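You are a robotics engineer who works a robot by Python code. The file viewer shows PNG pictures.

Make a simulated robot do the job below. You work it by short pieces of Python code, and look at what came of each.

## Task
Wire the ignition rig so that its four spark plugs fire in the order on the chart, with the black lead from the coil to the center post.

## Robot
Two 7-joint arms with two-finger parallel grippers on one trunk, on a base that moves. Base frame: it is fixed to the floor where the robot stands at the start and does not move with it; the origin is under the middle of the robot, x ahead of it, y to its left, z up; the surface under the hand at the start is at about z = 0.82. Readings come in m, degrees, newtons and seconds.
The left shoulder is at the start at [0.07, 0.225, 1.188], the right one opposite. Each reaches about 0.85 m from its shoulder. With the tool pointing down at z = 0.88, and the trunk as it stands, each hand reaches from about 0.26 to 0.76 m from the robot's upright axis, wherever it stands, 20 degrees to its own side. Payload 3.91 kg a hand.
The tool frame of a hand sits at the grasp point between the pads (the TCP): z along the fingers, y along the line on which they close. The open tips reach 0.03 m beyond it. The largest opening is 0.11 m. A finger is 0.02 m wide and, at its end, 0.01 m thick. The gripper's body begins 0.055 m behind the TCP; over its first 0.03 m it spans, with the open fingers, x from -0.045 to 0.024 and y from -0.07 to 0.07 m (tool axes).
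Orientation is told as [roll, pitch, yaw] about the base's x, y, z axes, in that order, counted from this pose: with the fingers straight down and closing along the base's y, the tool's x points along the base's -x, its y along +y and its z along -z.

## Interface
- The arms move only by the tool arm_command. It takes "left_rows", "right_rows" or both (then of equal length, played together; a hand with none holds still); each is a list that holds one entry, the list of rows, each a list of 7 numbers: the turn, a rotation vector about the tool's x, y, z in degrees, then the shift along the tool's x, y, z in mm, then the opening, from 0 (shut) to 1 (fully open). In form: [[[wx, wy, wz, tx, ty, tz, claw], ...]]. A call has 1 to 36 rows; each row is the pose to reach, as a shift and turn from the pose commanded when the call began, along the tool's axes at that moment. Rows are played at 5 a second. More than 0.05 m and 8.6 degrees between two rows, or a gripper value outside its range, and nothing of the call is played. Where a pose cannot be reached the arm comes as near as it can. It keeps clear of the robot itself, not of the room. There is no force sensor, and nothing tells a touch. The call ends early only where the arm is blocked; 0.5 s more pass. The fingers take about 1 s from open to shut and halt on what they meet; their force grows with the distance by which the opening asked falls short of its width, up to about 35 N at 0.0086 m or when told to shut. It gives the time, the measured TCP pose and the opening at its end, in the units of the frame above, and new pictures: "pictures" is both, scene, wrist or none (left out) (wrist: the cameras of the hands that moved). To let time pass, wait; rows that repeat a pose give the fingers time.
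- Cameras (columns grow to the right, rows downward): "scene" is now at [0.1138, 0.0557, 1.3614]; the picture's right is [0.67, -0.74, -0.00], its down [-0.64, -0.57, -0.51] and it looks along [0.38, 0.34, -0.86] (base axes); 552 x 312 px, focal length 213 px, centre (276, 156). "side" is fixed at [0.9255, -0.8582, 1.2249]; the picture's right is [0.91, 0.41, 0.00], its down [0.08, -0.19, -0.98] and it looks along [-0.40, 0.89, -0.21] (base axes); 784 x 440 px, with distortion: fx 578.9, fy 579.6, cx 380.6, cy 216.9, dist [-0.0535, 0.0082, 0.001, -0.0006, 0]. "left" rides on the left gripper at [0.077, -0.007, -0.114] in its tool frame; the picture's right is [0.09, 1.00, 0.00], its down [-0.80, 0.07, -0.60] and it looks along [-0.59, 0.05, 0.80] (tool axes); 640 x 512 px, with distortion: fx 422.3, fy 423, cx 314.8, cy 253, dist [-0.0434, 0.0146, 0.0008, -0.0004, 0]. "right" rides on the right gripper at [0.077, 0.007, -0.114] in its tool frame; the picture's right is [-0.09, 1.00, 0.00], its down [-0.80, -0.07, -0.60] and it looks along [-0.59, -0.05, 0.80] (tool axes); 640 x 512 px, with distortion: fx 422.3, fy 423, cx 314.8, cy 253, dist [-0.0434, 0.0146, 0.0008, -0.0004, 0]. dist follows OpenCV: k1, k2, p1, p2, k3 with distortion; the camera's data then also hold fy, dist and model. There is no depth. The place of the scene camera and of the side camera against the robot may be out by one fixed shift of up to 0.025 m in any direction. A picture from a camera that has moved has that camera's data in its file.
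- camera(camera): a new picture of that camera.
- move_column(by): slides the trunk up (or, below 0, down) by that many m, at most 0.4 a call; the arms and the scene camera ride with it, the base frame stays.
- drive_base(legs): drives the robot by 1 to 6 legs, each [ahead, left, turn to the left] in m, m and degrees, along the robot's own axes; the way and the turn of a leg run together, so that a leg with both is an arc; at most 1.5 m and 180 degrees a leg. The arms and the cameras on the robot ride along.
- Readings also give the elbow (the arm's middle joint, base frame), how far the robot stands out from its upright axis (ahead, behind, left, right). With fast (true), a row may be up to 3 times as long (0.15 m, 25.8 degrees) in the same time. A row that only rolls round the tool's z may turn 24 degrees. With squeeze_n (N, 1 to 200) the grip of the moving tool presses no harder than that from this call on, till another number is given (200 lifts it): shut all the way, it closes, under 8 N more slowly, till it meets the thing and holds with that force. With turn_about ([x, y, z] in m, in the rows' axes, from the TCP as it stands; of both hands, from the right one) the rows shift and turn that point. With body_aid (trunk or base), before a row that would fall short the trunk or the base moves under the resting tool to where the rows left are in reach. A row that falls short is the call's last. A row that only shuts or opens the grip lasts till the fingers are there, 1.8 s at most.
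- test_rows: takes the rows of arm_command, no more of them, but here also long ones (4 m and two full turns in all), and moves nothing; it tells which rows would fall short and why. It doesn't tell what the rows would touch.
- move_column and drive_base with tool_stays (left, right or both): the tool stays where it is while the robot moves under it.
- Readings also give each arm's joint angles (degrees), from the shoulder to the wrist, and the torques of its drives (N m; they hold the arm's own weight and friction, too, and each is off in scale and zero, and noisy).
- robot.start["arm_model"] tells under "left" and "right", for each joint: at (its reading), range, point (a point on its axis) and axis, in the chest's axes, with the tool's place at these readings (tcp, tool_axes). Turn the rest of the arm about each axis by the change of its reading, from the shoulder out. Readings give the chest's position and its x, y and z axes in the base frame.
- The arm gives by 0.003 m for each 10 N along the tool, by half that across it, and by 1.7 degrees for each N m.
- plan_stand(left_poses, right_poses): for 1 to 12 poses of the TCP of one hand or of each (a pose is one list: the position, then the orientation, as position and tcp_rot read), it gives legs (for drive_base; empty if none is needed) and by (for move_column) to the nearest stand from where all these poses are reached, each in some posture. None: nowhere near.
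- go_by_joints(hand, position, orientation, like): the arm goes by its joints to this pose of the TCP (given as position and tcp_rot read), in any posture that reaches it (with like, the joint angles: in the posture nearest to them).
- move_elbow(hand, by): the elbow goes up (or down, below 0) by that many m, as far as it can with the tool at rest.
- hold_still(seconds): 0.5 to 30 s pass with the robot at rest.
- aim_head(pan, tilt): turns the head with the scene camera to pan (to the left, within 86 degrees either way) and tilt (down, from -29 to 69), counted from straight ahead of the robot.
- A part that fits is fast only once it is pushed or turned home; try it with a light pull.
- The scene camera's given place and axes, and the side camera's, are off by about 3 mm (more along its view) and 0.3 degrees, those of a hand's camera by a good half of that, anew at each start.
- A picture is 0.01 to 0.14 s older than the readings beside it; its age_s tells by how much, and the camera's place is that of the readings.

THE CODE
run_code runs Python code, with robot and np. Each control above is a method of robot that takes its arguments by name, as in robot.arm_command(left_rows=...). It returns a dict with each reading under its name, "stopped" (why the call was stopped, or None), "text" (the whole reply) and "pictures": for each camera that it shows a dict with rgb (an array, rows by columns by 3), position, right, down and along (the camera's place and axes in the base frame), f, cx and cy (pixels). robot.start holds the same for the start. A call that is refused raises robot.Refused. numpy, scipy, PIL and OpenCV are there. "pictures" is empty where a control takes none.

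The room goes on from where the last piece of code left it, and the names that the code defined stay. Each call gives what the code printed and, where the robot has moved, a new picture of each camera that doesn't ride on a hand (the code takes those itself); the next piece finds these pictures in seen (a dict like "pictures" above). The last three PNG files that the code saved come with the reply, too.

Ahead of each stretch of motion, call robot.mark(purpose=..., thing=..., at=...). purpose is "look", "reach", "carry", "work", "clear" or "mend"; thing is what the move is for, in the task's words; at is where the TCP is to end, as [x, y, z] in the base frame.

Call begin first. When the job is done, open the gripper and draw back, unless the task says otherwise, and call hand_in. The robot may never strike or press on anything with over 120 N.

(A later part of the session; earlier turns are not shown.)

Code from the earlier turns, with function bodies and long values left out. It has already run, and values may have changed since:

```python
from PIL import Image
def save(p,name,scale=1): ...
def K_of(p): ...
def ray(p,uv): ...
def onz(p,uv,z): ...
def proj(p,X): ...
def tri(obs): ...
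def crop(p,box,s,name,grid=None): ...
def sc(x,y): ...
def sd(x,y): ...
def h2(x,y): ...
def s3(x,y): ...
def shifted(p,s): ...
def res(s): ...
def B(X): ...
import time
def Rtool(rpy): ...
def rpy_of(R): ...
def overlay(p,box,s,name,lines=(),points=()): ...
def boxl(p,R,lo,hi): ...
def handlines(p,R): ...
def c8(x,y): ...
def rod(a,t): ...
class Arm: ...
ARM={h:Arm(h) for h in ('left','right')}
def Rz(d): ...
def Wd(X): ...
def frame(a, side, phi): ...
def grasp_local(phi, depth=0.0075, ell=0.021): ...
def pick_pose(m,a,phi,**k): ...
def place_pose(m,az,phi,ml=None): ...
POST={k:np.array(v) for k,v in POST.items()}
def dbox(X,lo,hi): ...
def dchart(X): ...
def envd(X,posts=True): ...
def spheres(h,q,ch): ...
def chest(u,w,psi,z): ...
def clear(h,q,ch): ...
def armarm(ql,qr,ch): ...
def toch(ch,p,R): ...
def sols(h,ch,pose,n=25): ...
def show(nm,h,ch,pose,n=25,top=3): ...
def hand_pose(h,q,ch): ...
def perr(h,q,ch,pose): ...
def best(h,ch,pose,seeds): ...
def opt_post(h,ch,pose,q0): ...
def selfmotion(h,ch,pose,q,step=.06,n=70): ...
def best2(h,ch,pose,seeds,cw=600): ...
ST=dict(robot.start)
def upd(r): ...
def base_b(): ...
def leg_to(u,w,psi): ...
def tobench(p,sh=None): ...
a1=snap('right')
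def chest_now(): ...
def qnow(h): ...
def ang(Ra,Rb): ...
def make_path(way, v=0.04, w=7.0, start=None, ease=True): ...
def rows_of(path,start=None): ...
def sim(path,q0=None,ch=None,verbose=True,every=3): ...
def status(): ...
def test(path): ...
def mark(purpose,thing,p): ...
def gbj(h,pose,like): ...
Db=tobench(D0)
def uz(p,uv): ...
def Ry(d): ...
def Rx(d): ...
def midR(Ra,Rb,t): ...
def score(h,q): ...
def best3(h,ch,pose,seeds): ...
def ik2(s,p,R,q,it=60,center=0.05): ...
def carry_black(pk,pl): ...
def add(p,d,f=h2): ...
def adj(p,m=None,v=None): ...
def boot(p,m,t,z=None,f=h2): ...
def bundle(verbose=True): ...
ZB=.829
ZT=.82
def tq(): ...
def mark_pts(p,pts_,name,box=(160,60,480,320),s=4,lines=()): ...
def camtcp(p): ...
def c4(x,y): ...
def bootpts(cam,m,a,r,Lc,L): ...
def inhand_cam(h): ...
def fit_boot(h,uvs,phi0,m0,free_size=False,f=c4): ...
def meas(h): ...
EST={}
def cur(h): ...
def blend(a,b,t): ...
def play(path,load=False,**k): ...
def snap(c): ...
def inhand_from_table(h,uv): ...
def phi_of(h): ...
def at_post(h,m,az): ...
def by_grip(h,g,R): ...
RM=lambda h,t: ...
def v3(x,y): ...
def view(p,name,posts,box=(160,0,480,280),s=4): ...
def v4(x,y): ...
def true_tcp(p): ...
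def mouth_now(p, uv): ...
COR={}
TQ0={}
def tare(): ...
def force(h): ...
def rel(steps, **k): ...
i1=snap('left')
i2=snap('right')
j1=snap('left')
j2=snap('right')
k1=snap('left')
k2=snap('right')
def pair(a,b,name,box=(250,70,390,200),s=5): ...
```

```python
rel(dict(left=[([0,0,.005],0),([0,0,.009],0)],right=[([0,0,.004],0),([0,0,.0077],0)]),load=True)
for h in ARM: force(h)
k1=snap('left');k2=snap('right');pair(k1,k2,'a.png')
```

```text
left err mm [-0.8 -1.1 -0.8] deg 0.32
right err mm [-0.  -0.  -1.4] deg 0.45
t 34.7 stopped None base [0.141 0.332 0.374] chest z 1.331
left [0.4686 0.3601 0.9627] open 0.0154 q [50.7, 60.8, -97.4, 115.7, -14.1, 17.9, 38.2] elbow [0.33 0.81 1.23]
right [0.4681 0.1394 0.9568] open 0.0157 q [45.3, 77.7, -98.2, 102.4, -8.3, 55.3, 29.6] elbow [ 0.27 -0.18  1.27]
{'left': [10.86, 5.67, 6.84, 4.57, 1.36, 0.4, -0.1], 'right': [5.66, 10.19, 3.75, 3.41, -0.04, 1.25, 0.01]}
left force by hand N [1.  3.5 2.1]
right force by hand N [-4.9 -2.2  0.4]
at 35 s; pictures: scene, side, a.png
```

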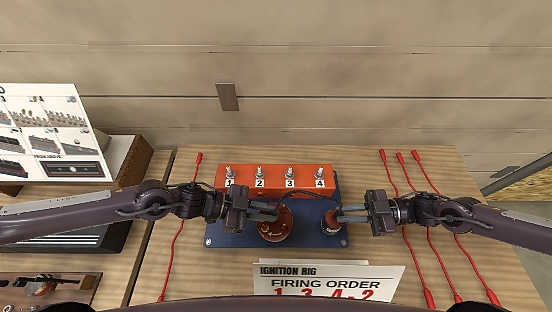

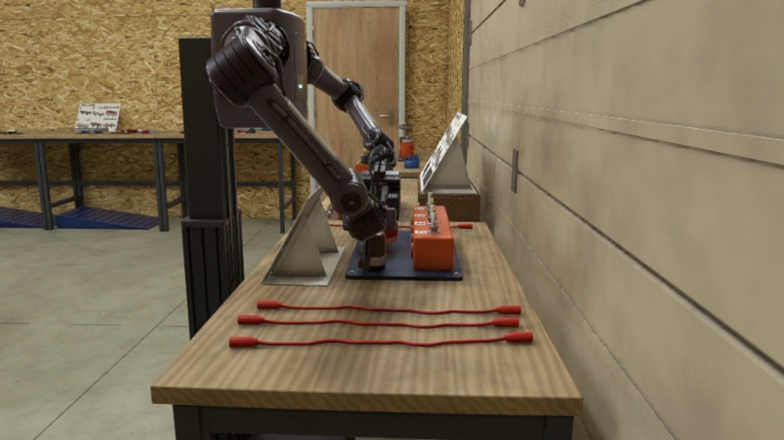

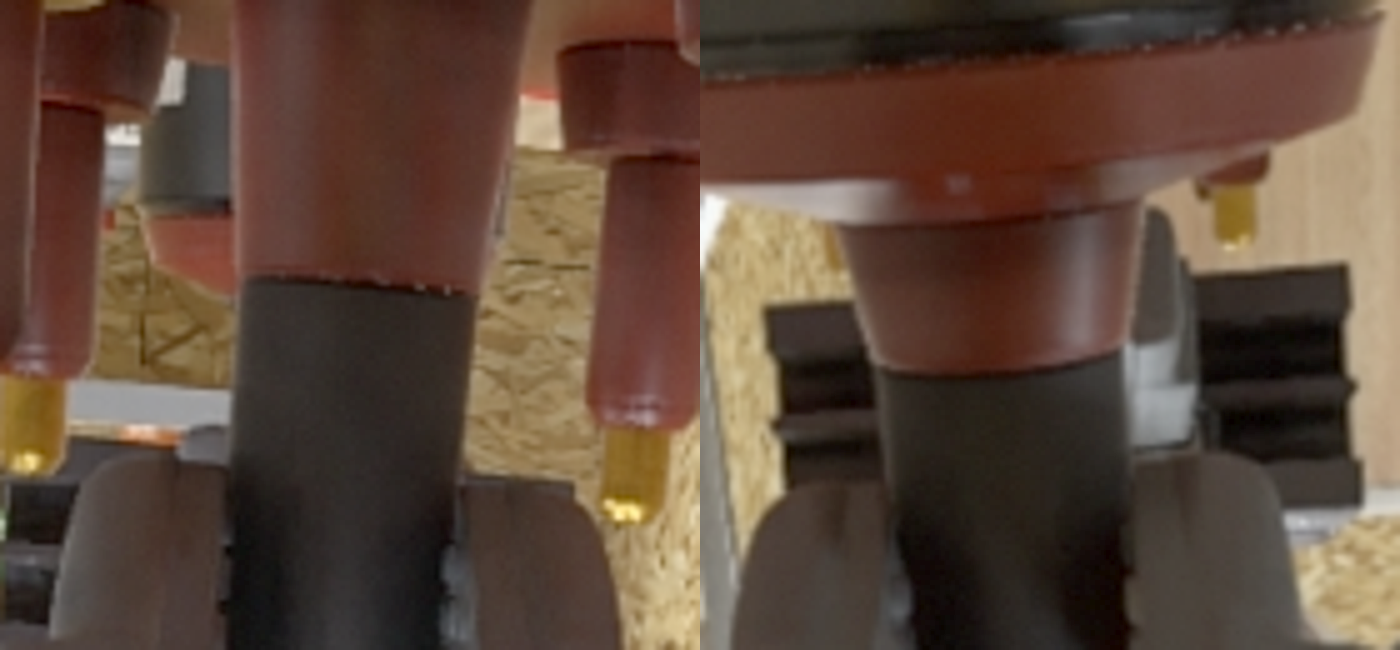

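```python
s2=snap('scene');sd2=snap('side')
def arch(a,b,Ln,n=14,lean=(0,0,0)):
    a=POST[a]+[0,0,.019];b=POST[b]+[0,0,.019];t=np.linspace(0,1,60)[:,None]
    for k in np.arange(.05,.4,.005):
        up=np.array([0,0,k])+np.array(lean)*k;c=(1-t)**3*a+3*(1-t)**2*t*(a+up)+3*(1-t)*t**2*(b+up)+t**3*b
        if np.linalg.norm(np.diff(c,axis=0),axis=1).sum()>Ln: break
    return c[np.linspace(0,59,n*2).astype(int)]
CAB={'K':arch('cen','coil',.322)};print(CAB['K'][:,2].max())
BOOTED={'cen','coil'}
def envd(X,posts=True):
    d=dict(table=dbox(X,(.175,-.41,.75),(.80,2,ZT)),wall=.82-X[:,0],chart=dchart(X),block=dbox(X,(.562,.148,ZT),(.652,.526,.909)),
      cap=dbox(X,(.424,.293,ZT),(.512,.38,.905)),coilb=np.maximum(np.hypot(X[:,0]-.468,X[:,1]-.165)-.027,X[:,2]-.92),amp=dbox(X,(.39,.79,ZT),(.52,1.2,.93)),stand=np.minimum(dbox(X,(.58,.76,ZT),(.80,1.2,.91)),dbox(X,(.66,.78,ZT),(.80,1.2,1.13))),rods=dbox(X,(.31,.80,ZT),(.36,.87,.99)))
    for k,v in POST.items():
        d[k]=dbox(X,v-[0,0,.04],v+[0,0,.012])-.009 if k in BOOTED else dbox(X,v-[0,0,.04],v-[0,0,.002])-.005
    for k,c in CAB.items(): d['cable'+k]=np.linalg.norm(X[:,None]-c[None],axis=2).min(1)-.003
    return d
def clear(h,q,ch):
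    S_,loc=spheres(h,q,ch);d={k:(v-S_[:,3]).min() for k,v in envd(S_[:,:3]).items()}
    d['chest']=(dbox(loc[2:,:3],(-.10,-.15,-.19),(.15,.15,.07))-loc[2:,3]).min()
    d['head']=(dbox(loc[2:,:3],(-.05,-.09,.07),(.16,.09,.27))-loc[2:,3]).min()
    k=min(d,key=d.get);return d[k],k
LEADS={1:((.254,-.083),(.766,-.082)),2:((.24,-.161),(.752,-.145)),3:((.254,-.257),(.764,-.21))}
for nm,uv in dict(f1=(383,150.5),f2=(398.5,153),f3=(413.5,151.5)).items(): print(nm,onz(s2,uv,ZB))
print(onz(Db,sd(1563,1186),ZB),onz(Db,sd(1494,1112),ZB),onz(Db,sd(1503,1050),ZB))
def opt(h,ch,pose,seeds):
    b=None
    for s in seeds:
        q,e=ARM[h].ik(*toch(ch,*pose),np.radians(s),it=40)
        if e<1e-3:
            c=clear(h,q,ch);sc=min(score(h,q),c[0]*700+8)
            if b is None or sc>b[0]: b=(sc,q,c)
    return b
sF=[[60,20,-80,70,-30,-40,-70]];sN=[[65,30,-123,80,-62,14,140]]
t0=time.time()
for ld in(2,3):
  out=[]
  for psi in(0,-15,-30,-45):
    for w in(-.2,-.1,0,.1,.2):
      for u in(0,.05,.11):
        for z in(1.30,1.36,1.42):
          ch=chest(u,w,psi,z)
          f=opt('left',ch,pick_pose([*LEADS[ld][1],ZB],[1,0,0],50),sF)
          if f is None: continue
          n=opt('right',ch,pick_pose([*LEADS[ld][0],ZB],[-1,0,0],58),sN)
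          if n is None: continue
          out.append((round(min(f[0],n[0])),psi,u,w,z,round(f[0]),f[2][1],round(n[0]),round(armarm(f[1],n[1],ch),3),np.degrees(f[1]).round(),np.degrees(n[1]).round()))
  print(ld)
  for o in sorted(out,key=lambda o:-o[0])[:10]: print(*o)
print(time.time()-t0)
```

```text
1.0954740499157214
f1 [ 0.7586 -0.0869  0.829 ]
f2 [ 0.7471 -0.1438  0.829 ]
f3 [ 0.7545 -0.2045  0.829 ]
[ 0.7584 -0.2205  0.829 ] [ 0.7465 -0.1565  0.829 ] [ 0.7606 -0.0951  0.829 ]
2
15 -15 0.11 0 1.36 26 table 15 0.099 [ 51.   3. -86.  47. -19. -53. -69.] [  67.   20. -121.   98.  -69.    2.  153.]
14 -15 0.05 0 1.3 25 table 14 0.094 [ 58.   2. -81.  42. -27. -50. -70.] [  80.   17. -122.   99.  -70.   15.  155.]
14 -15 0.05 0 1.36 14 table 14 0.062 [ 53.  -9. -77.  19. -12. -40. -85.] [  70.   14. -121.   87.  -70.   10.  148.]
13 -15 0.11 -0.1 1.42 38 table 13 0.086 [ 46.  15. -91.  52. -10. -46. -71.] [  53.    2. -116.   75.  -71.   -1.  152.]
13 -15 0.11 0 1.42 13 table 16 0.068 [ 46. -10. -85.  21.  -7. -41. -79.] [  57.   17. -119.   84.  -68.   -1.  145.]
13 -30 0.11 0 1.3 23 cableK 13 0.129 [ 49.  30. -75.  76. -38. -65. -51.] [  80.    3. -124.   98.  -71.   14.  154.]
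13 -30 0.11 0.1 1.3 21 cableK 13 0.125 [ 54.  10. -76.  54. -34. -63. -55.] [  85.   16. -128.  100.  -71.   14.  141.]
13 -30 0.11 0.1 1.36 27 table 13 0.109 [ 51.   4. -81.  40. -22. -55. -62.] [  74.   14. -127.   88.  -71.    9.  135.]
12 -15 0 -0.1 1.3 38 table 12 0.081 [ 59.  15. -81.  48. -28. -42. -72.] [  78.   -3. -119.   80.  -72.   23.  157.]
12 -15 0.05 -0.1 1.36 39 table 12 0.082 [ 52.  16. -85.  51. -19. -44. -72.] [  66.   -0. -118.   78.  -72.   11.  156.]
3
16 -15 0.11 -0.1 1.42 22 table 16 0.095 [ 47.  -1. -88.  31. -10. -42. -75.] [  58.   15. -119.   81.  -68.    0.  144.]
15 0 0.11 -0.2 1.42 18 table 15 0.07 [ 47.  -5. -92.  29.  -9. -34. -83.] [  51.   17. -111.   84.  -66.   -5.  157.]
14 -15 0.05 -0.1 1.36 22 table 14 0.087 [ 54.  -1. -83.  29. -17. -40. -77.] [  71.   12. -121.   84.  -70.   12.  147.]
14 -15 0.11 -0.1 1.36 32 table 14 0.112 [ 51.   9. -86.  52. -20. -52. -68.] [  67.   18. -120.   95.  -70.    4.  153.]
13 -15 0.11 -0.2 1.42 43 table 13 0.099 [ 46.  20. -91.  55. -10. -44. -72.] [  54.    0. -116.   72.  -71.    1.  151.]
13 -15 0 -0.1 1.3 20 table 13 0.079 [ 60.  -3. -74.  22. -21. -39. -84.] [  82.    9. -123.   84.  -71.   23.  148.]
13 -15 0.05 -0.1 1.3 31 table 13 0.111 [ 58.   8. -81.  47. -28. -48. -69.] [  80.   15. -122.   96.  -71.   17.  154.]
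13 -15 0.11 0 1.3 15 table 13 0.116 [ 56.  -8. -80.  37. -25. -55. -70.] [  81.   36. -126.  108.  -71.    8.  146.]
13 -30 0.11 0 1.3 25 table 13 0.128 [ 53.  17. -76.  60. -35. -63. -54.] [  85.   14. -128.   97.  -71.   16.  140.]
13 -30 0.11 0 1.36 32 table 13 0.12 [ 51.  11. -81.  48. -23. -56. -60.] [  74.   12. -127.   85.  -71.   11.  134.]
13.741187334060669
at 35 s; pictures: none, as the robot has not moved
```

```python
sP=[[55,50,-90,105,-30,10,40],[80,15,-110,70,-50,10,-30],[70,10,-100,80,-20,-40,90],[80,0,-130,60,-60,20,10],[60,20,-80,70,-30,-40,-70]]
def scan(h,post,phi,azs,stands):
    for st in stands:
        ch=chest(*st);line=f'{post} {h} {st}: '
        for az in azs:
            b=opt(h,ch,place_pose(POST[post]-[0,0,.028],az,phi),sP)
            line+=f' az{az}:'+('--' if b is None else f'm{score(h,b[1]):.0f}/{b[2][0]*1000:.0f}{b[2][1]}')
        print(line)
stands=[(.11,0,-15,1.36),(.11,.08,-25,1.35),(.11,-.1,-15,1.36),(.11,.15,0,1.36),(.11,.3,0,1.36)]
scan('left','BL',50,(-110,-90,-70,-55),stands)
scan('right','p3',58,(60,75,90,105),stands)
scan('left','p4',50,(20,40,60,80),stands)
scan('right','BR',58,(95,105,115),stands)
scan('right','FR',58,(70,78,86),stands)
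scan('left','p2',50,(-90,-70,-50),stands)
```

```text
BL left (0.11, 0, -15, 1.36):  az-110:m22/30block az-90:m31/59p1 az-70:m43/52FL az-55:m39/43FL
BL left (0.11, 0.08, -25, 1.35):  az-110:m34/30block az-90:m39/59p1 az-70:m38/52FL az-55:m33/43FL
BL left (0.11, -0.1, -15, 1.36):  az-110:m-0/30block az-90:m14/59p1 az-70:m28/52FL az-55:m35/43FL
BL left (0.11, 0.15, 0, 1.36):  az-110:m34/30block az-90:m46/59p1 az-70:m37/52FL az-55:m28/43FL
BL left (0.11, 0.3, 0, 1.36):  az-110:m33/30block az-90:m39/59p1 az-70:m31/52FL az-55:m25/43FL
p3 right (0.11, 0, -15, 1.36):  az60:m2/16p4 az75:-- az90:-- az105:--
p3 right (0.11, 0.08, -25, 1.35):  az60:m6/16p4 az75:m0/19p4 az90:-- az105:--
p3 right (0.11, -0.1, -15, 1.36):  az60:-- az75:-- az90:-- az105:--
p3 right (0.11, 0.15, 0, 1.36):  az60:m41/16p4 az75:m41/19p4 az90:m41/17p4 az105:m33/18p4
p3 right (0.11, 0.3, 0, 1.36):  az60:m39/16p4 az75:m39/19p4 az90:m40/17p4 az105:m29/18p4
p4 left (0.11, 0, -15, 1.36):  az20:m8/-1cableK az40:m-10/4cableK az60:m-24/-4cableK az80:--
p4 left (0.11, 0.08, -25, 1.35):  az20:m-4/-11cableK az40:m-20/-17cableK az60:-- az80:--
p4 left (0.11, -0.1, -15, 1.36):  az20:m20/-1cableK az40:m4/21cableK az60:m-13/20cableK az80:m-26/12cableK
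p4 left (0.11, 0.15, 0, 1.36):  az20:m6/-1cableK az40:m0/21cableK az60:m-27/-11cableK az80:--
p4 left (0.11, 0.3, 0, 1.36):  az20:m-7/-1cableK az40:m-15/-11cableK az60:-- az80:--
BR right (0.11, 0, -15, 1.36):  az95:-- az105:-- az115:--
BR right (0.11, 0.08, -25, 1.35):  az95:m3/-1cableK az105:-- az115:--
BR right (0.11, -0.1, -15, 1.36):  az95:-- az105:-- az115:--
BR right (0.11, 0.15, 0, 1.36):  az95:m36/-1cableK az105:m35/15coil az115:m34/6block
BR right (0.11, 0.3, 0, 1.36):  az95:m33/-1cableK az105:m49/15coil az115:m13/6block
FR right (0.11, 0, -15, 1.36):  az70:m10/-3chart az78:m12/15coil az86:m10/-3cableK
FR right (0.11, 0.08, -25, 1.35):  az70:m20/-4chart az78:m18/15coil az86:m10/-3cableK
FR right (0.11, -0.1, -15, 1.36):  az70:-- az78:-- az86:--
FR right (0.11, 0.15, 0, 1.36):  az70:m38/-3chart az78:m33/15coil az86:m33/-3cableK
FR right (0.11, 0.3, 0, 1.36):  az70:m28/-2chart az78:m31/15coil az86:m29/-3cableK
p2 left (0.11, 0, -15, 1.36):  az-90:m22/27p1 az-70:m34/27p1 az-50:m31/29p1
p2 left (0.11, 0.08, -25, 1.35):  az-90:m29/27p1 az-70:m31/27p1 az-50:m33/29p1
p2 left (0.11, -0.1, -15, 1.36):  az-90:m-4/27p1 az-70:m17/27p1 az-50:m39/29p1
p2 left (0.11, 0.15, 0, 1.36):  az-90:m31/27p1 az-70:m39/27p1 az-50:m40/29p1
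p2 left (0.11, 0.3, 0, 1.36):  az-90:m37/27p1 az-70:m40/27p1 az-50:m35/29p1
at 35 s; pictures: none, as the robot has not moved
```

```python
def back(h,d,up=0): p,R=cur(h);return p-R[:,2]*d+[0,0,up],R
def ride(pose,cha,chb):
    p,R=toch(cha,*pose);return chb[0]+chb[1]@p,chb[1]@R
def flat_now():
    u,w,psi=base_b();return chest(u,w,psi,chest_now()[0][2])
def simdrive(q,a,b,n=8):
    w={h:(9,) for h in ARM}
    for t in np.linspace(0,1,n):
        ch=chest(*(np.array(a)*(1-t)+np.array(b)*t))
        for h in ARM:
            c=clear(h,q[h],ch)
            if c[0]<w[h][0]: w[h]=(round(c[0],3),c[1],round(t,2))
    print('drive',w)
PHI=dict(left=50,right=58)
stP=(.085,0,-15,1.331);chP=chest(*stP);chN=flat_now()
pk=dict(left=pick_pose([.749,-.147,ZB],[1,0,0],50),right=pick_pose([.24,-.161,ZB],[-1,0,0],58))
# poses to have after the drive
hv=dict(left=(np.array([.60,-.04,1.15]),Ry(-12)@pk['left'][1]),right=(np.array([.33,-.33,1.06]),Rz(25)@Ry(-32)@pk['right'][1]))
hn={h:ride(hv[h],chP,chN) for h in hv};print(hn)
way=dict(left=[back('left',.035,.006)+(.03,),(np.array([.50,.46,1.07]),midR(cur('left')[1],hn['left'][1],.25),.04),(np.array([.58,.47,1.15]),midR(cur('left')[1],hn['left'][1],.65),.045),hn['left']+(.05,)],
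 right=[back('right',.035,.003)+(.03,),(np.array([.47,.06,1.01]),midR(cur('right')[1],hn['right'][1],.25),.04),(np.array([.465,.03,1.05]),midR(cur('right')[1],hn['right'][1],.65),.045),hn['right']+(.05,)])
start={h:cur(h)+(.027,) for h in ARM}
path1=make_path(way,v=[.025,.04,.045,.045],w=7.8,start=start);q1=sim(path1);test(path1)
simdrive(q1,base_b()+(1.331,),stP)
way={h:[(pk[h][0]+[0,0,.07],pk[h][1],.042),(pk[h][0],pk[h][1],.04)] for h in pk}
path2=make_path(way,start={h:hv[h]+(.05,) for h in hv});q2=sim(path2,q1,chP,every=2)
```

```text
{'left': (array([0.6484, 0.43  , 1.1496]), array([[ 0.5936,  0.2651,  0.7598],
       [ 0.1632, -0.9642,  0.2089],
       [ 0.788 ,  0.    , -0.6157]])), 'right': (array([0.465 , 0.0788, 1.0596]), array([[-0.7618, -0.6478, -0.    ],
       [-0.6478,  0.7618, -0.    ],
       [ 0.    ,  0.    , -1.    ]]))}
 0 l [ 51  63 -96 116 -15  19  38] e0 0.069 FL r [ 46  79 -97 102 -11  57  29] e0 0.059 table aa 0.336
 3 l [ 62  76 -90 127 -33  17  34] e0 0.114 p1 r [ 48  90 -92 108 -20  52  33] e0 0.072 chart aa 0.431
 6 l [ 76  74 -81 132 -56  10  33] e0 0.154 chest r [ 50 101 -86 119 -29  39  42] e0 0.086 chart aa 0.452
 9 l [ 92  62 -82 131 -74   3  32] e0 0.160 chest r [ 53 106 -78 127 -40  27  53] e0 0.105 chart aa 0.442
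12 l [109  49 -97 129 -79  -7  29] e0 0.146 chest r [ 54 105 -68 133 -54  15  67] e0 0.118 chart aa 0.410
15 l [ 121   30 -114  125  -77  -19   30] e0 0.132 chest r [ 54  91 -58 137 -76   2  90] e0 0.122 cableK aa 0.317
18 l [ 127    9 -125  120  -75  -26   34] e0 0.120 head r [ 93  72 -95 137 -84  -1 115] e27 0.073 cableK aa 0.190
N 19 {'left': (np.float64(0.069), 'FL', 0), 'right': (np.float64(0.059), 'table', 0)} armarm 0.19
every row is in reach
drive {'left': (np.float64(0.096), 'cableK', np.float64(0.43)), 'right': (np.float64(0.076), 'cableK', np.float64(0.0))}
 0 l [ 125    8 -127  114  -71  -26   29] e0 0.137 head r [ 102   65 -106  137  -84    2  123] e6 0.123 chest aa 0.164
 2 l [ 112    3 -129   95  -64  -27   17] e0 0.160 chest r [ 103   45 -114  137  -78    7  148] e0 0.067 chest aa 0.105
 4 l [  99    0 -127   76  -58  -27    4] e0 0.125 wall r [  98   30 -118  129  -72   10  161] e0 0.032 chest aa 0.099
 6 l [  86   -3 -124   60  -53  -28   -8] e0 0.099 wall r [  89   22 -122  116  -68   14  164] e0 0.056 chest aa 0.091
 8 l [  73   -5 -122   45  -44  -30  -20] e0 0.072 table r [  80   18 -126  104  -66   12  159] e0 0.084 table aa 0.080
 9 l [  70   -6 -119   41  -41  -31  -25] e0 0.054 table r [  76   17 -126  100  -65   10  157] e0 0.065 table aa 0.079
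N 10 {'left': (np.float64(0.054), 'table', 9), 'right': (np.float64(0.032), 'chest', 4)} armarm 0.079
at 35 s; pictures: scene, side
```

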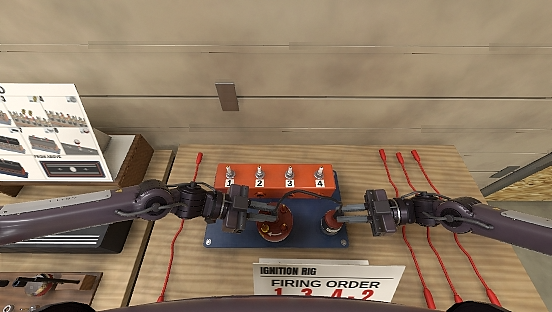

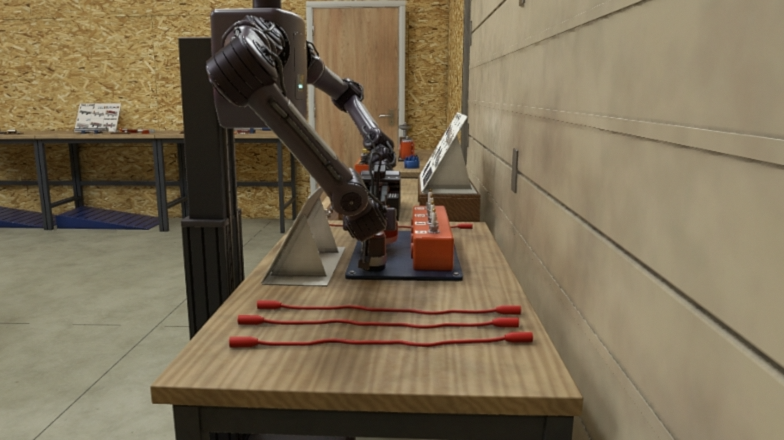

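```python
hn['right']=(np.array([.475,.02,.965]),midR(cur('right')[1],hn['right'][1],.72));hv['right']=ride(hn['right'],chN,chP);print(hv['right'])
way=dict(left=[back('left',.035,.006)+(.03,),(np.array([.50,.46,1.07]),midR(cur('left')[1],hn['left'][1],.25),.04),(np.array([.58,.47,1.14]),midR(cur('left')[1],hn['left'][1],.65),.045),hn['left']+(.05,)],
 right=[back('right',.035,.003)+(.03,),(np.array([.47,.06,.972]),midR(cur('right')[1],hn['right'][1],.25),.04),(np.array([.473,.035,.97]),midR(cur('right')[1],hn['right'][1],.65),.045),hn['right']+(.05,)])
path1=make_path(way,v=[.025,.04,.045,.045],w=7.8,start=start);q1=sim(path1)
simdrive(q1,base_b()+(1.331,),stP)
way={h:[(pk[h][0]+[0,0,.07],pk[h][1],.042),(pk[h][0],pk[h][1],.04)] for h in pk}
path2=make_path(way,start={h:hv[h]+(.05,) for h in hv});q2=sim(path2,q1,chP,every=2)
both={h:path1[h]+[ride(x[:2],chP,chN)+(x[2],) for x in path2[h]] for h in ARM};test(both)
```

```text
(array([ 0.3241, -0.3893,  0.9654]), array([[-0.7605, -0.6126,  0.2154],
       [-0.5397,  0.7807,  0.315 ],
       [-0.3611,  0.1233, -0.9243]]))
 0 l [ 51  63 -96 116 -15  19  38] e0 0.069 FL r [ 46  79 -97 102 -11  57  29] e0 0.059 coilb aa 0.336
 3 l [ 62  76 -90 127 -33  17  34] e0 0.115 p1 r [ 46  87 -94 104 -17  55  30] e0 0.075 chart aa 0.437
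 6 l [ 76  74 -82 132 -56  10  33] e0 0.154 chest r [ 46  92 -90 108 -22  46  34] e0 0.078 chart aa 0.468
 9 l [ 91  62 -83 131 -73   1  32] e0 0.162 chest r [ 46  96 -86 114 -27  35  40] e0 0.079 chart aa 0.464
12 l [107  49 -96 128 -78  -9  29] e0 0.148 chest r [ 46  98 -83 118 -33  24  47] e0 0.079 chart aa 0.445
15 l [ 120   30 -113  125  -77  -20   30] e0 0.133 chest r [ 46  97 -79 122 -40  12  55] e0 0.081 chart aa 0.402
18 l [ 127    9 -125  120  -76  -26   34] e0 0.120 head r [ 47  95 -75 124 -48   3  63] e0 0.082 chart aa 0.344
N 19 {'left': (np.float64(0.069), 'FL', 0), 'right': (np.float64(0.059), 'coilb', 0)} armarm 0.336
drive {'left': (np.float64(0.096), 'cableK', np.float64(0.43)), 'right': (np.float64(0.079), 'chart', np.float64(0.0))}
 0 l [ 126    8 -127  115  -72  -25   29] e0 0.135 head r [ 47  91 -74 127 -53  -2  71] e0 0.184 table aa 0.313
 2 l [ 116    4 -128   99  -66  -25   19] e0 0.159 chest r [ 50  72 -75 134 -74 -16 105] e0 0.122 chest aa 0.204
 4 l [ 105    1 -127   83  -61  -26    8] e0 0.136 wall r [ 66  50 -93 130 -83 -14 137] e0 0.070 chest aa 0.130
 6 l [  93   -1 -125   68  -56  -27   -3] e0 0.109 wall r [  76   33 -107  121  -80   -1  154] e0 0.052 chest aa 0.102
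 8 l [  81   -3 -122   54  -50  -29  -14] e0 0.096 wall r [  79   23 -115  110  -76   11  161] e0 0.074 chest aa 0.082
10 l [  70   -6 -119   41  -41  -31  -25] e0 0.054 table r [  73   19 -121   99  -70    8  155] e0 0.065 table aa 0.077
N 11 {'left': (np.float64(0.054), 'table', 10), 'right': (np.float64(0.052), 'chest', 6)} armarm 0.077
every row is in reach
at 35 s; pictures: scene, side
```

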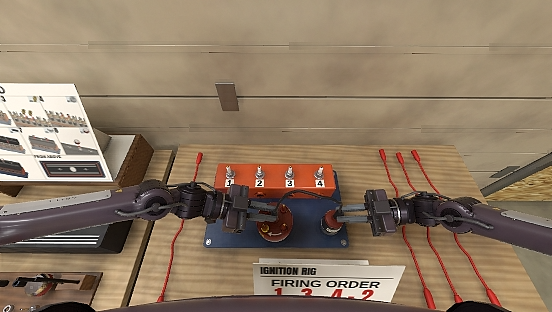

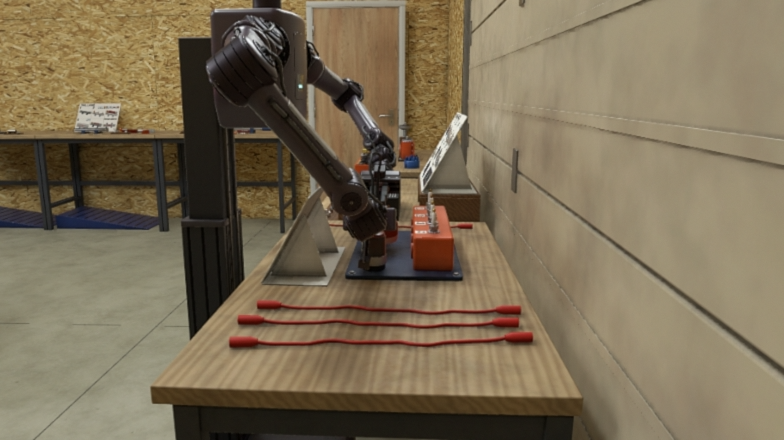

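```python
print('foot',[onz(adj(a1),h2(*uv),.005) for uv in((50,10),(128,2),(142,48),(85,35),(0,45))])
print('leg at top',[ (lambda o,v:o+v*(-.385-o[1])/v[1])(*ray(Db,uv)) for uv in((174,420),(208,436))])
mark('clear','black lead',hn['left'][0])
rel({h:[([0,0,-.0008],.027)] for h in ARM},load=True)
play(path1)
s3_=snap('scene');sd3=snap('side');crop(s3_,(170,100,400,290),5,'a.png');crop(sd3,(320,110,500,290),6,'b.png')
```

```text
foot [array([ 0.1884, -0.4604,  0.005 ]), array([ 0.1905, -0.3591,  0.005 ]), array([ 0.2415, -0.3632,  0.005 ]), array([ 0.2196, -0.4294,  0.005 ]), array([ 0.2187, -0.5435,  0.005 ])]
leg at top [array([ 0.205 , -0.385 ,  0.7543]), array([ 0.2552, -0.385 ,  0.73  ])]
left err mm [-0.4  2.1  1. ] deg 0.24
right err mm [-2.6 -0.2 -1. ] deg 0.37
t 35.7 stopped None base [0.141 0.332 0.374] chest z 1.332
left [0.4686 0.3601 0.9619] open 0.0265 q [50.7, 60.9, -97.4, 115.7, -14.1, 17.9, 37.8] elbow [0.33 0.81 1.23]
right [0.4681 0.1394 0.956 ] open 0.0273 q [45.6, 77.5, -98.2, 102.1, -9.3, 55.7, 29.6] elbow [ 0.27 -0.18  1.27]
{'left': [9.54, 3.89, 5.76, 5.37, 1.07, 0.47, -0.14], 'right': [7.01, 8.97, 5.44, 3.0, 0.71, 0.77, -0.03]}
left err mm [-1.1  0.1  1.3] deg 0.39
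right err mm [-0.7 -1.3 -1.6] deg 0.14
t 40.0 stopped None base [0.141 0.332 0.374] chest z 1.33
left [0.648  0.43   1.1501] open 0.0495 q [126.2, 9.8, -123.3, 120.6, -78.0, -26.3, 33.5] elbow [0.46 0.6  1.5 ]
right [0.4748 0.0196 0.9644] open 0.049 q [55.5, 95.4, -84.3, 123.7, -48.2, 3.3, 62.3] elbow [ 0.21 -0.19  1.34]
{'left': [13.4, 2.58, 5.14, -3.36, -1.03, -0.75, -0.13], 'right': [5.09, 8.34, 6.3, 1.01, 0.65, 0.3, -0.02]}
at 40 s; pictures: scene, side, a.png, b.png
```

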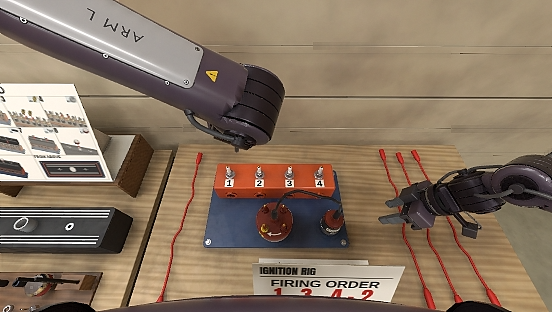

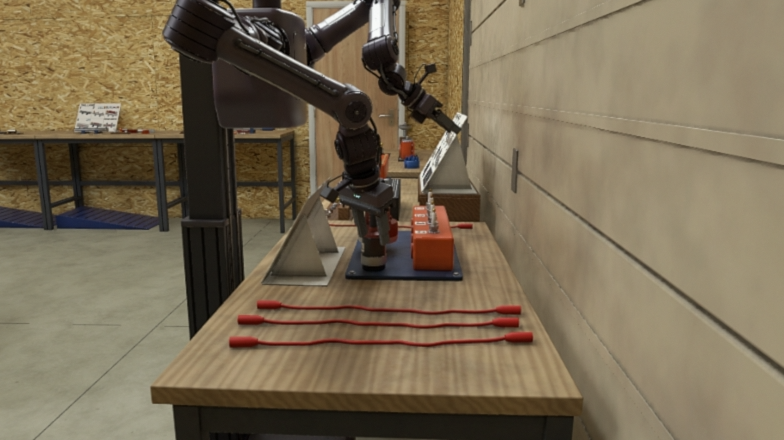

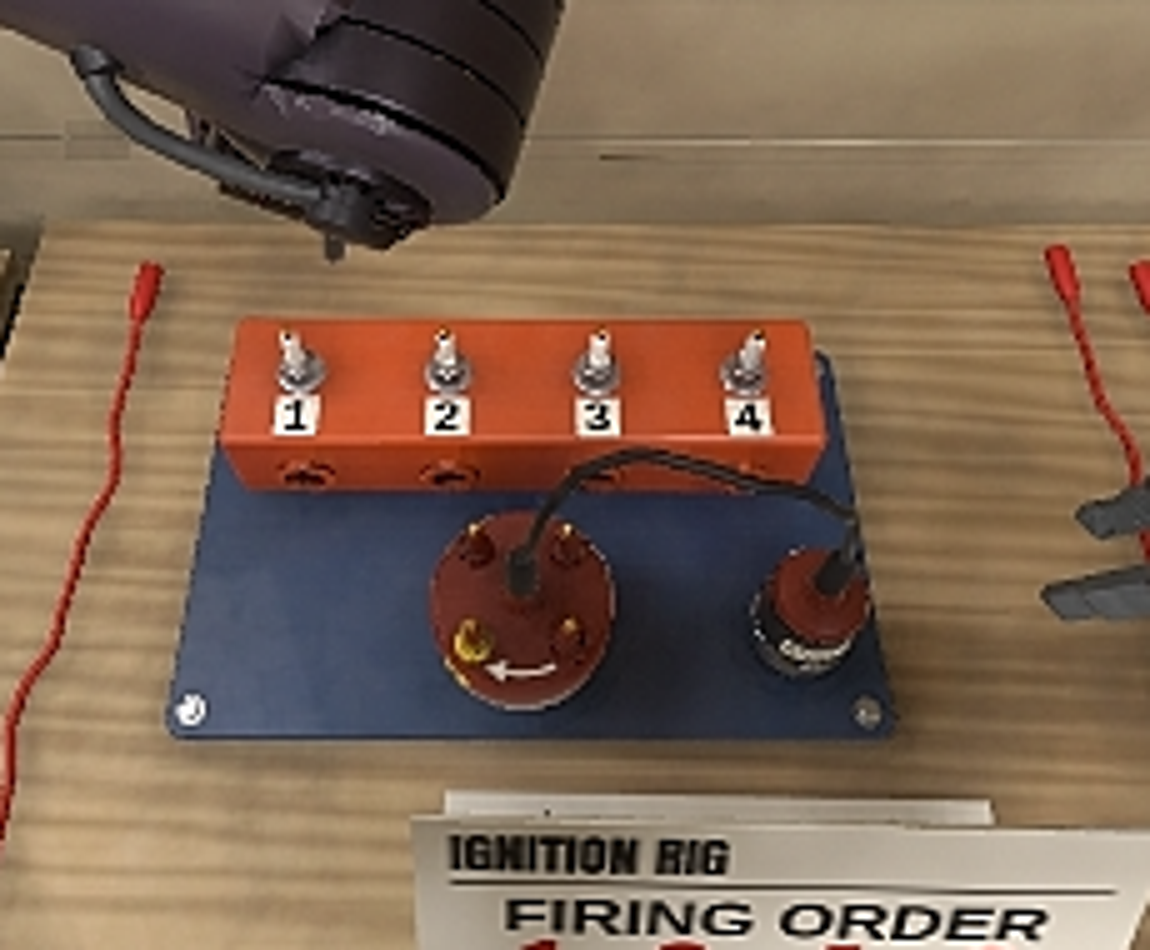

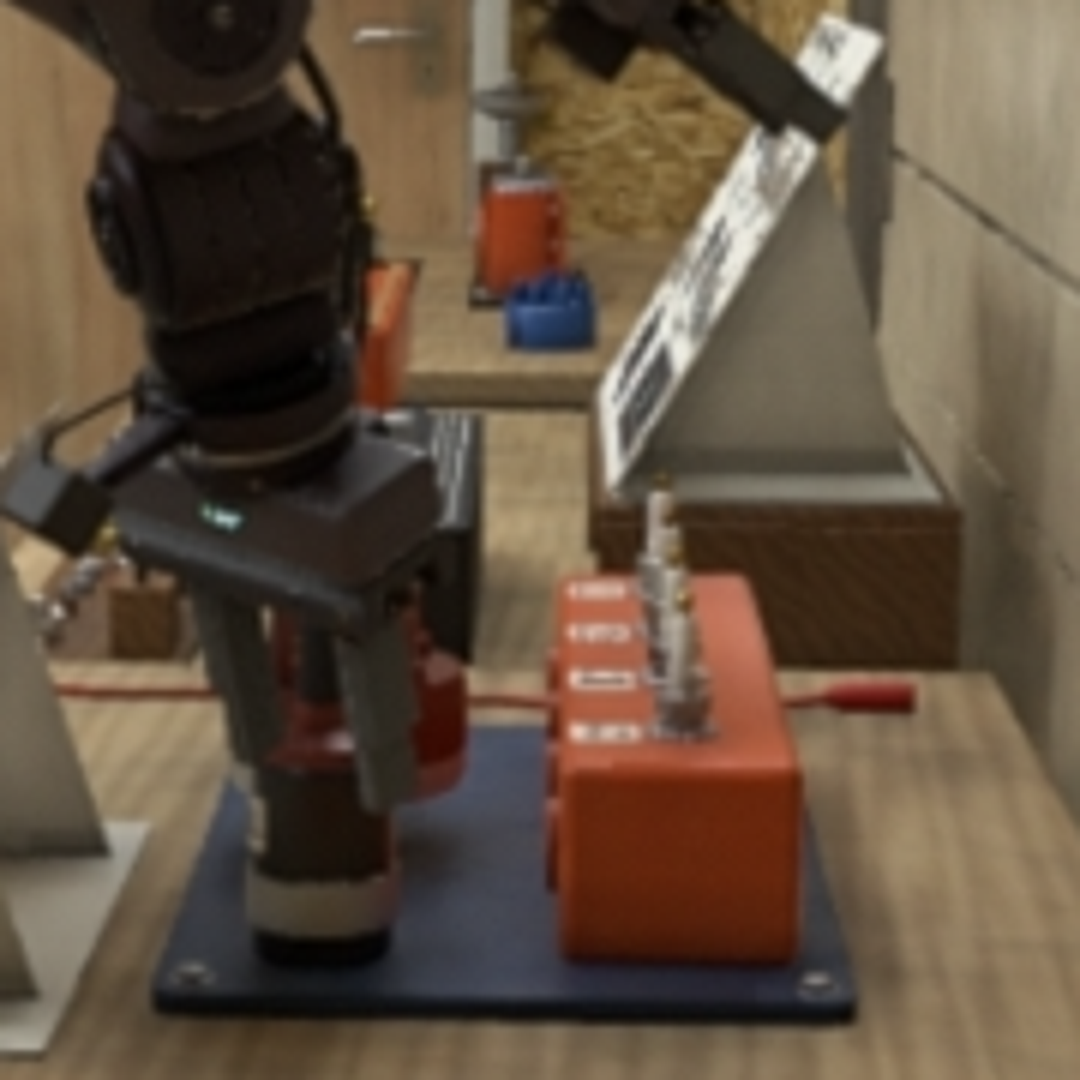

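```python
def drive(u,w,psi,**k):
    r=upd(robot.drive_base(legs=[leg_to(u,w,psi)],**k));EST.clear();status();return r
mark('reach','middle red lead',pk['left'][0])
drive(.085,.005,-15)
m1=snap('left');m2=snap('right');save(m1,'a.png',2);save(m2,'b.png',2)
```

```text
t 43.0 stopped None base [  0.088   0.013 -14.526] chest z 1.331
left [ 0.5996 -0.0303  1.1504] open 0.0495 q [126.1, 9.7, -123.2, 120.6, -78.1, -26.3, 33.7] elbow [0.46 0.18 1.5 ]
right [ 0.3269 -0.3823  0.9623] open 0.049 q [55.5, 95.4, -84.3, 123.6, -48.1, 3.4, 62.2] elbow [ 0.02 -0.52  1.33]
at 43 s; pictures: scene, side, a.png, b.png
```

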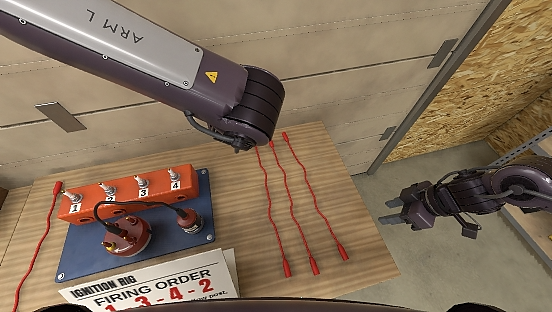

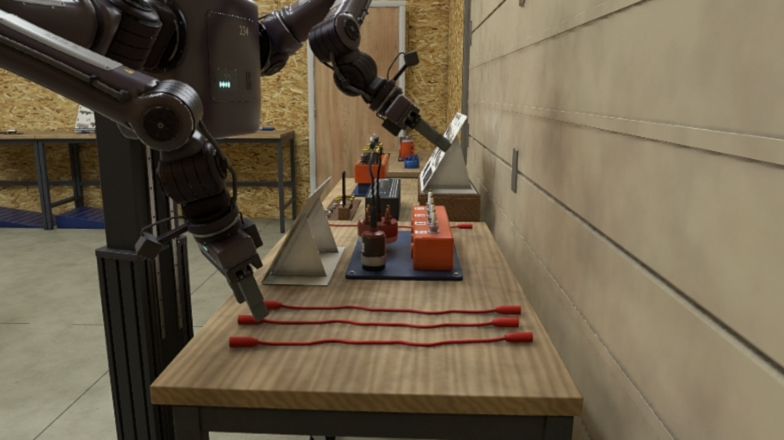

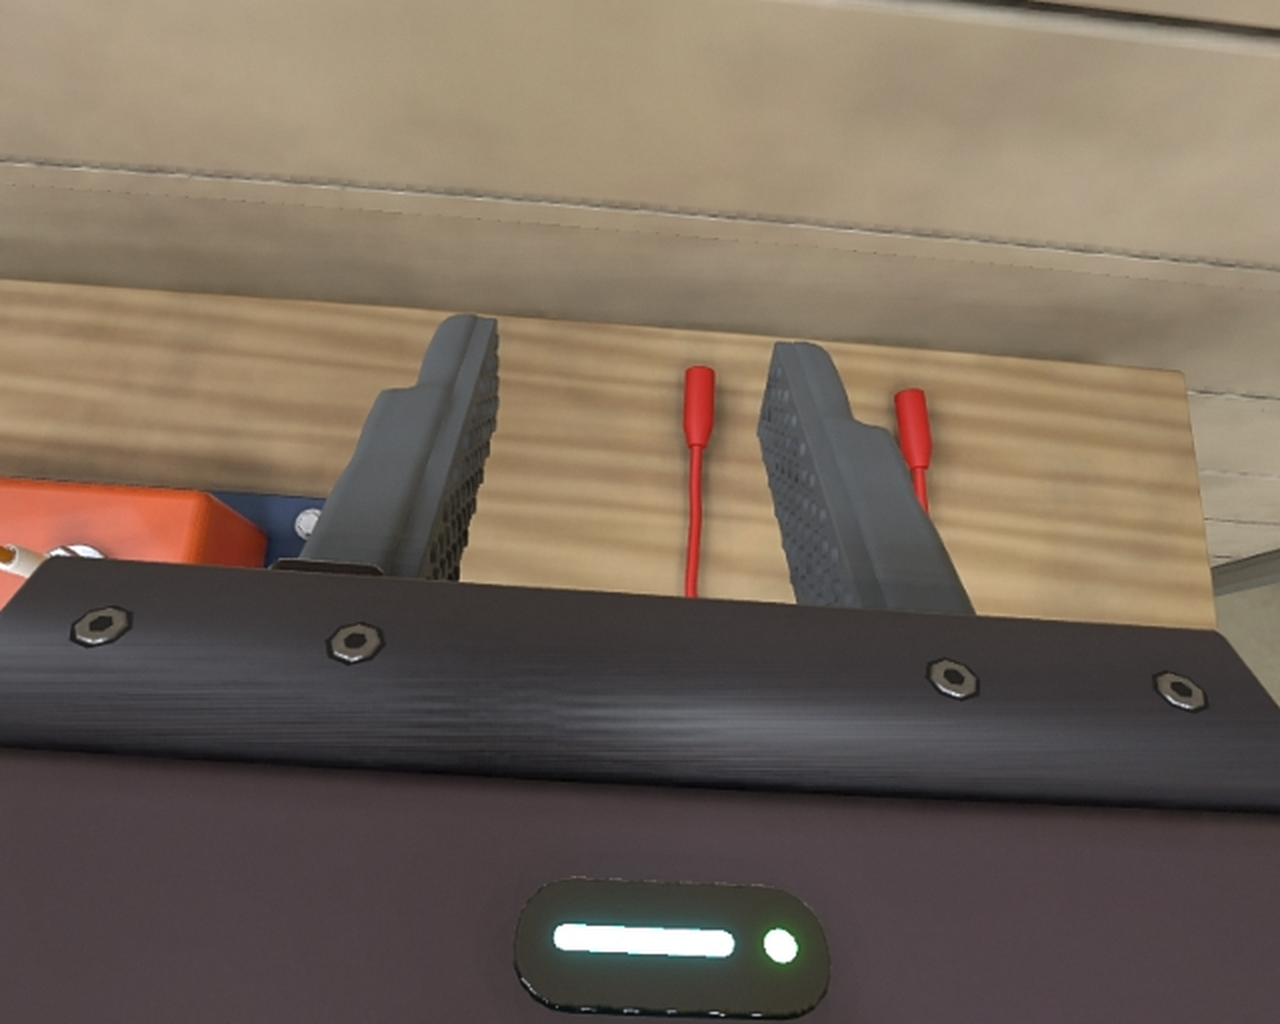

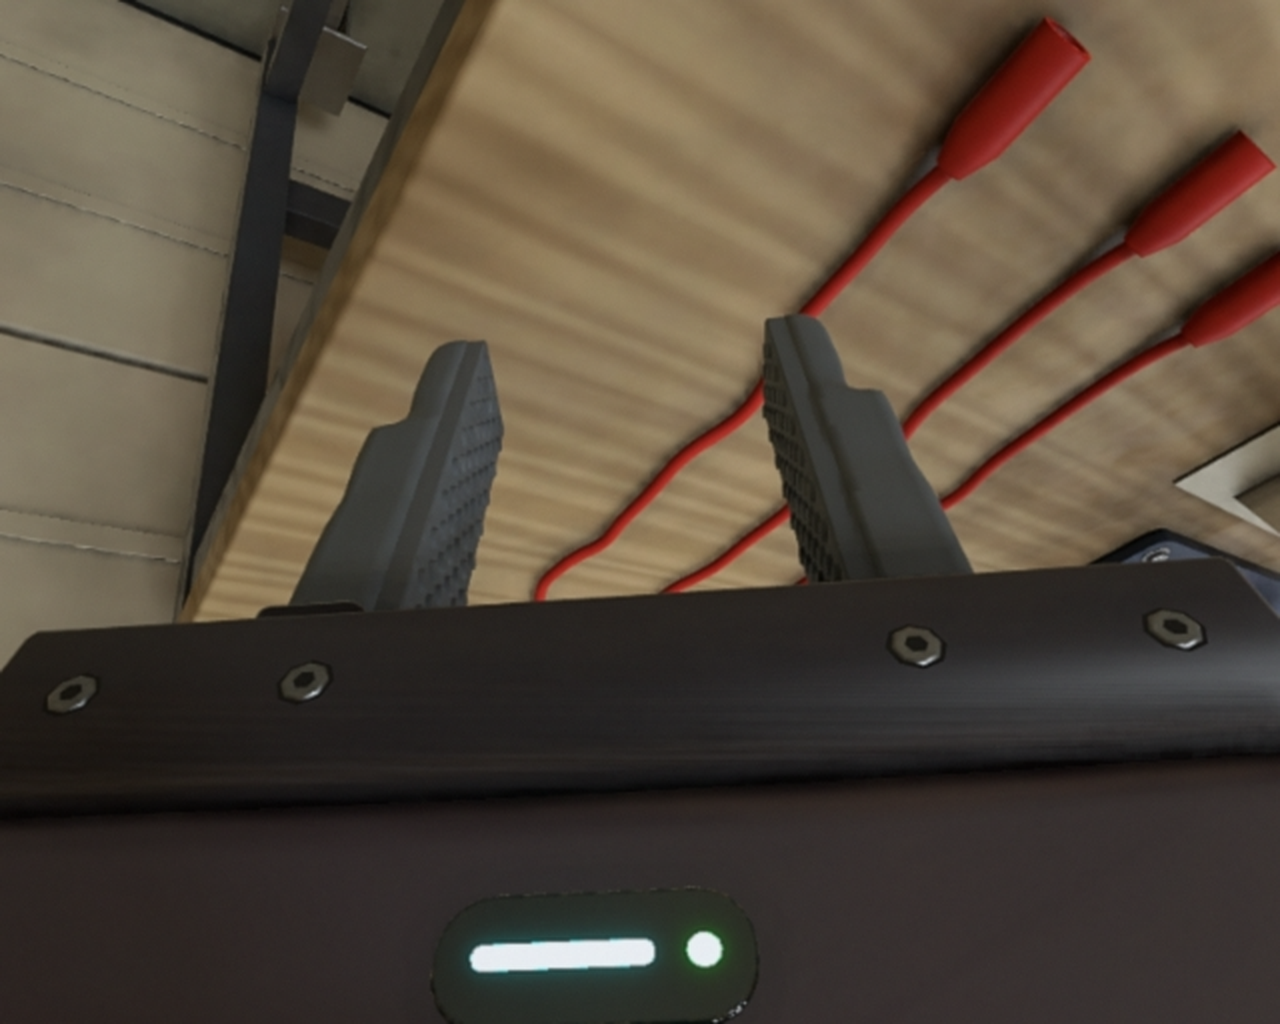

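```python
n2=boot(m2,(1257,150),(1133,246));n3=boot(m2,(1066,40),(948,173));F1=boot(m1,(700,369),(697,447));F3=boot(m1,(909,391),(918,467))
print(onz(adj(m2),h2(1187,338),ZB))
pk=dict(left=pick_pose([.748,-.146,ZB],[1,0,0],50),right=pick_pose(n2[0],n2[1],58))
IHn={h:grasp_local(PHI[h]) for h in ARM}
def carry_plan(pk,IHx,tg,chA,chB,wp=None):
    # tg: poses after the drive
    end={h:ride(tg[h],chB,chA) for h in tg};g=lambda h,pose:pose[0]+pose[1]@(IHx[h][0]-.021*IHx[h][1])
    bg=lambda h,p,R:(np.array(p)-R@(IHx[h][0]-.021*IHx[h][1]),R,0)
    way={}
    for h in tg:
        g0,g1=g(h,pk[h]),g(h,end[h]);way[h]=[]
        for tr,tu,tw,tz in wp[h]:
            way[h].append(bg(h,g0+(g1-g0)*[tu,tw,tz],midR(pk[h][1],end[h][1],tr)))
        way[h].append(end[h]+(0,))
    return way
def cable_check(path,IHx):
    out=[]
    for a,b in zip(path['left'],path['right']):
        ta=a[0]+a[1]@(IHx['left'][0]-.047*IHx['left'][1]);tb=b[0]+b[1]@(IHx['right'][0]-.047*IHx['right'][1]);out.append(np.linalg.norm(ta-tb))
    print('tail distance',np.round(out,2))
stQ=(.11,.20,0,1.331);chQ=chest(*stQ);chN=flat_now()
tg=dict(left=place_pose([.56,.40,1.09],-75,50),right=place_pose([.61,.17,1.05],95,58))
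WP=dict(left=[(.04,.08,.03,.12),(.3,.35,.45,.5),(.7,.7,.85,.85)],right=[(.05,.03,0,.12),(.35,.25,-2,.45),(.72,.65,-1.5,.8)])
print({h:ride(tg[h],chQ,chN)[0] for h in tg})
way={h:[(pk[h][0]+[0,0,.07],pk[h][1],.042),(pk[h][0],pk[h][1],.04)] for h in pk}
path2=make_path(way);q2=sim(path2,every=2)
path3=make_path(carry_plan(pk,IHn,tg,chN,chQ,WP),start={h:pk[h]+(0,) for h in pk});q3=sim(path3,q2,every=2);cable_check(path3,IHn)
simdrive(q3,base_b()+(1.331,),stQ)
test({h:path2[h]+path3[h] for h in ARM})
path4=make_path(dict(left=[place_pose(POST['BL']+[0,0,.04],-75,50)+(0,),place_pose(POST['BL']-[0,0,.03],-75,50)+(0,)],right=[place_pose(POST['p3']+[0,0,.04],95,58)+(0,),place_pose(POST['p3']-[0,0,.03],95,58)+(0,)]),start={h:tg[h]+(0,) for h in tg});sim(path4,q3,chQ,every=2);
```

```text
boot [ 0.2429 -0.1592  0.829 ] [ 0.2877 -0.1592  0.829 ] len 0.0449 dir -180.0
boot [ 0.2568 -0.2558  0.829 ] [ 0.3026 -0.2508  0.829 ] len 0.0461 dir -173.8
boot [ 0.7685 -0.0808  0.829 ] [ 0.7201 -0.0808  0.829 ] len 0.0484 dir -0.0
boot [ 0.7655 -0.2059  0.829 ] [ 0.7183 -0.2096  0.829 ] len 0.0473 dir 4.5
[ 0.3031 -0.0821  0.829 ]
{'left': array([0.5736, 0.1156, 1.1235]), 'right': array([ 0.5606, -0.1645,  1.0817])}
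 0 l [ 125    8 -125  116  -74  -26   30] e0 0.133 head r [ 55  92 -83 127 -52  -2  70] e0 0.181 table aa 0.314
 2 l [ 116    4 -127   99  -67  -25   19] e0 0.157 chest r [ 57  74 -83 134 -71 -16 104] e0 0.122 chest aa 0.203
 4 l [ 105    0 -126   83  -62  -26    9] e0 0.137 wall r [ 67  52 -94 131 -82 -14 136] e0 0.073 chest aa 0.127
 6 l [  93   -2 -124   68  -57  -28   -2] e0 0.110 wall r [  76   35 -107  122  -80   -2  154] e0 0.051 chest aa 0.098
 8 l [  81   -4 -122   54  -50  -29  -13] e0 0.097 wall r [  79   25 -115  111  -76   10  161] e0 0.072 chest aa 0.078
10 l [  70   -7 -119   41  -42  -32  -25] e0 0.054 table r [  73   20 -121  100  -70    7  155] e0 0.065 table aa 0.074
N 11 {'left': (np.float64(0.054), 'table', 10), 'right': (np.float64(0.051), 'chest', 6)} armarm 0.074
 0 l [  72   -2 -114   49  -46  -35  -22] e0 0.079 table r [  76   23 -121  105  -70    6  155] e0 0.087 table aa 0.089
 2 l [  76   12 -101   69  -58  -36  -12] e0 0.100 wall r [  84   32 -119  117  -67    3  146] e0 0.086 chest aa 0.142
 4 l [ 78  26 -93  83 -65 -30  -2] e0 0.099 wall r [  90   44 -118  123  -63    1  130] e0 0.102 chest aa 0.201
 6 l [ 80  37 -89  92 -68 -20   8] e0 0.102 wall r [  92   52 -115  126  -60    1  115] e0 0.128 chest aa 0.257
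 8 l [ 82  48 -86  99 -69  -8  16] e0 0.110 wall r [  92   57 -111  125  -56    5  101] e0 0.151 chest aa 0.279
10 l [ 83  57 -85 103 -67   3  24] e0 0.126 wall r [  91   60 -107  121  -52   10   87] e0 0.175 chest aa 0.300
12 l [ 83  66 -83 107 -64  13  32] e0 0.120 cableK r [  89   61 -103  115  -47   17   75] e0 0.206 chest aa 0.322
14 l [ 80  75 -81 111 -58  22  41] e0 0.105 cableK r [  86   57 -100  108  -41   25   64] e0 0.242 table aa 0.334
16 l [ 76  84 -80 115 -49  29  52] e0 0.091 cableK r [ 83  50 -97  98 -36  33  55] e0 0.217 wall aa 0.338
17 l [ 75  86 -80 116 -47  30  55] e0 0.088 cableK r [ 82  49 -97  95 -35  35  53] e0 0.206 wall aa 0.339
N 18 {'left': (np.float64(0.079), 'table', 0), 'right': (np.float64(0.086), 'chest', 2)} armarm 0.089
tail distance [0.4  0.38 0.36 0.34 0.33 0.32 0.31 0.3  0.29 0.29 0.28 0.28 0.27 0.26
 0.26 0.25 0.24 0.24]
drive {'left': (np.float64(0.068), 'cableK', np.float64(0.29)), 'right': (np.float64(0.13), 'cableK', np.float64(1.0))}
every row is in reach
 0 l [ 73  86 -81 119 -44  27  56] e0 0.147 cableK r [ 81  46 -96  94 -35  34  54] e0 0.119 cableK aa 0.306
 2 l [ 65  88 -86 125 -34  20  53] e0 0.100 cableK r [ 77  35 -94  89 -33  27  56] e0 0.085 cableK aa 0.220
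 4 l [ 58  84 -90 121 -27  16  47] e0 0.076 cableK r [ 73  30 -95  84 -31  26  53] e0 0.068 p4 aa 0.200
 6 l [ 52  78 -92 114 -22  16  42] e0 0.054 FL r [ 68  27 -96  77 -29  27  48] e0 0.015 p4 aa 0.200
N 7 {'left': (np.float64(0.054), 'FL', 6), 'right': (np.float64(0.015), 'p4', 6)} armarm 0.2
at 43 s; pictures: scene, side
```

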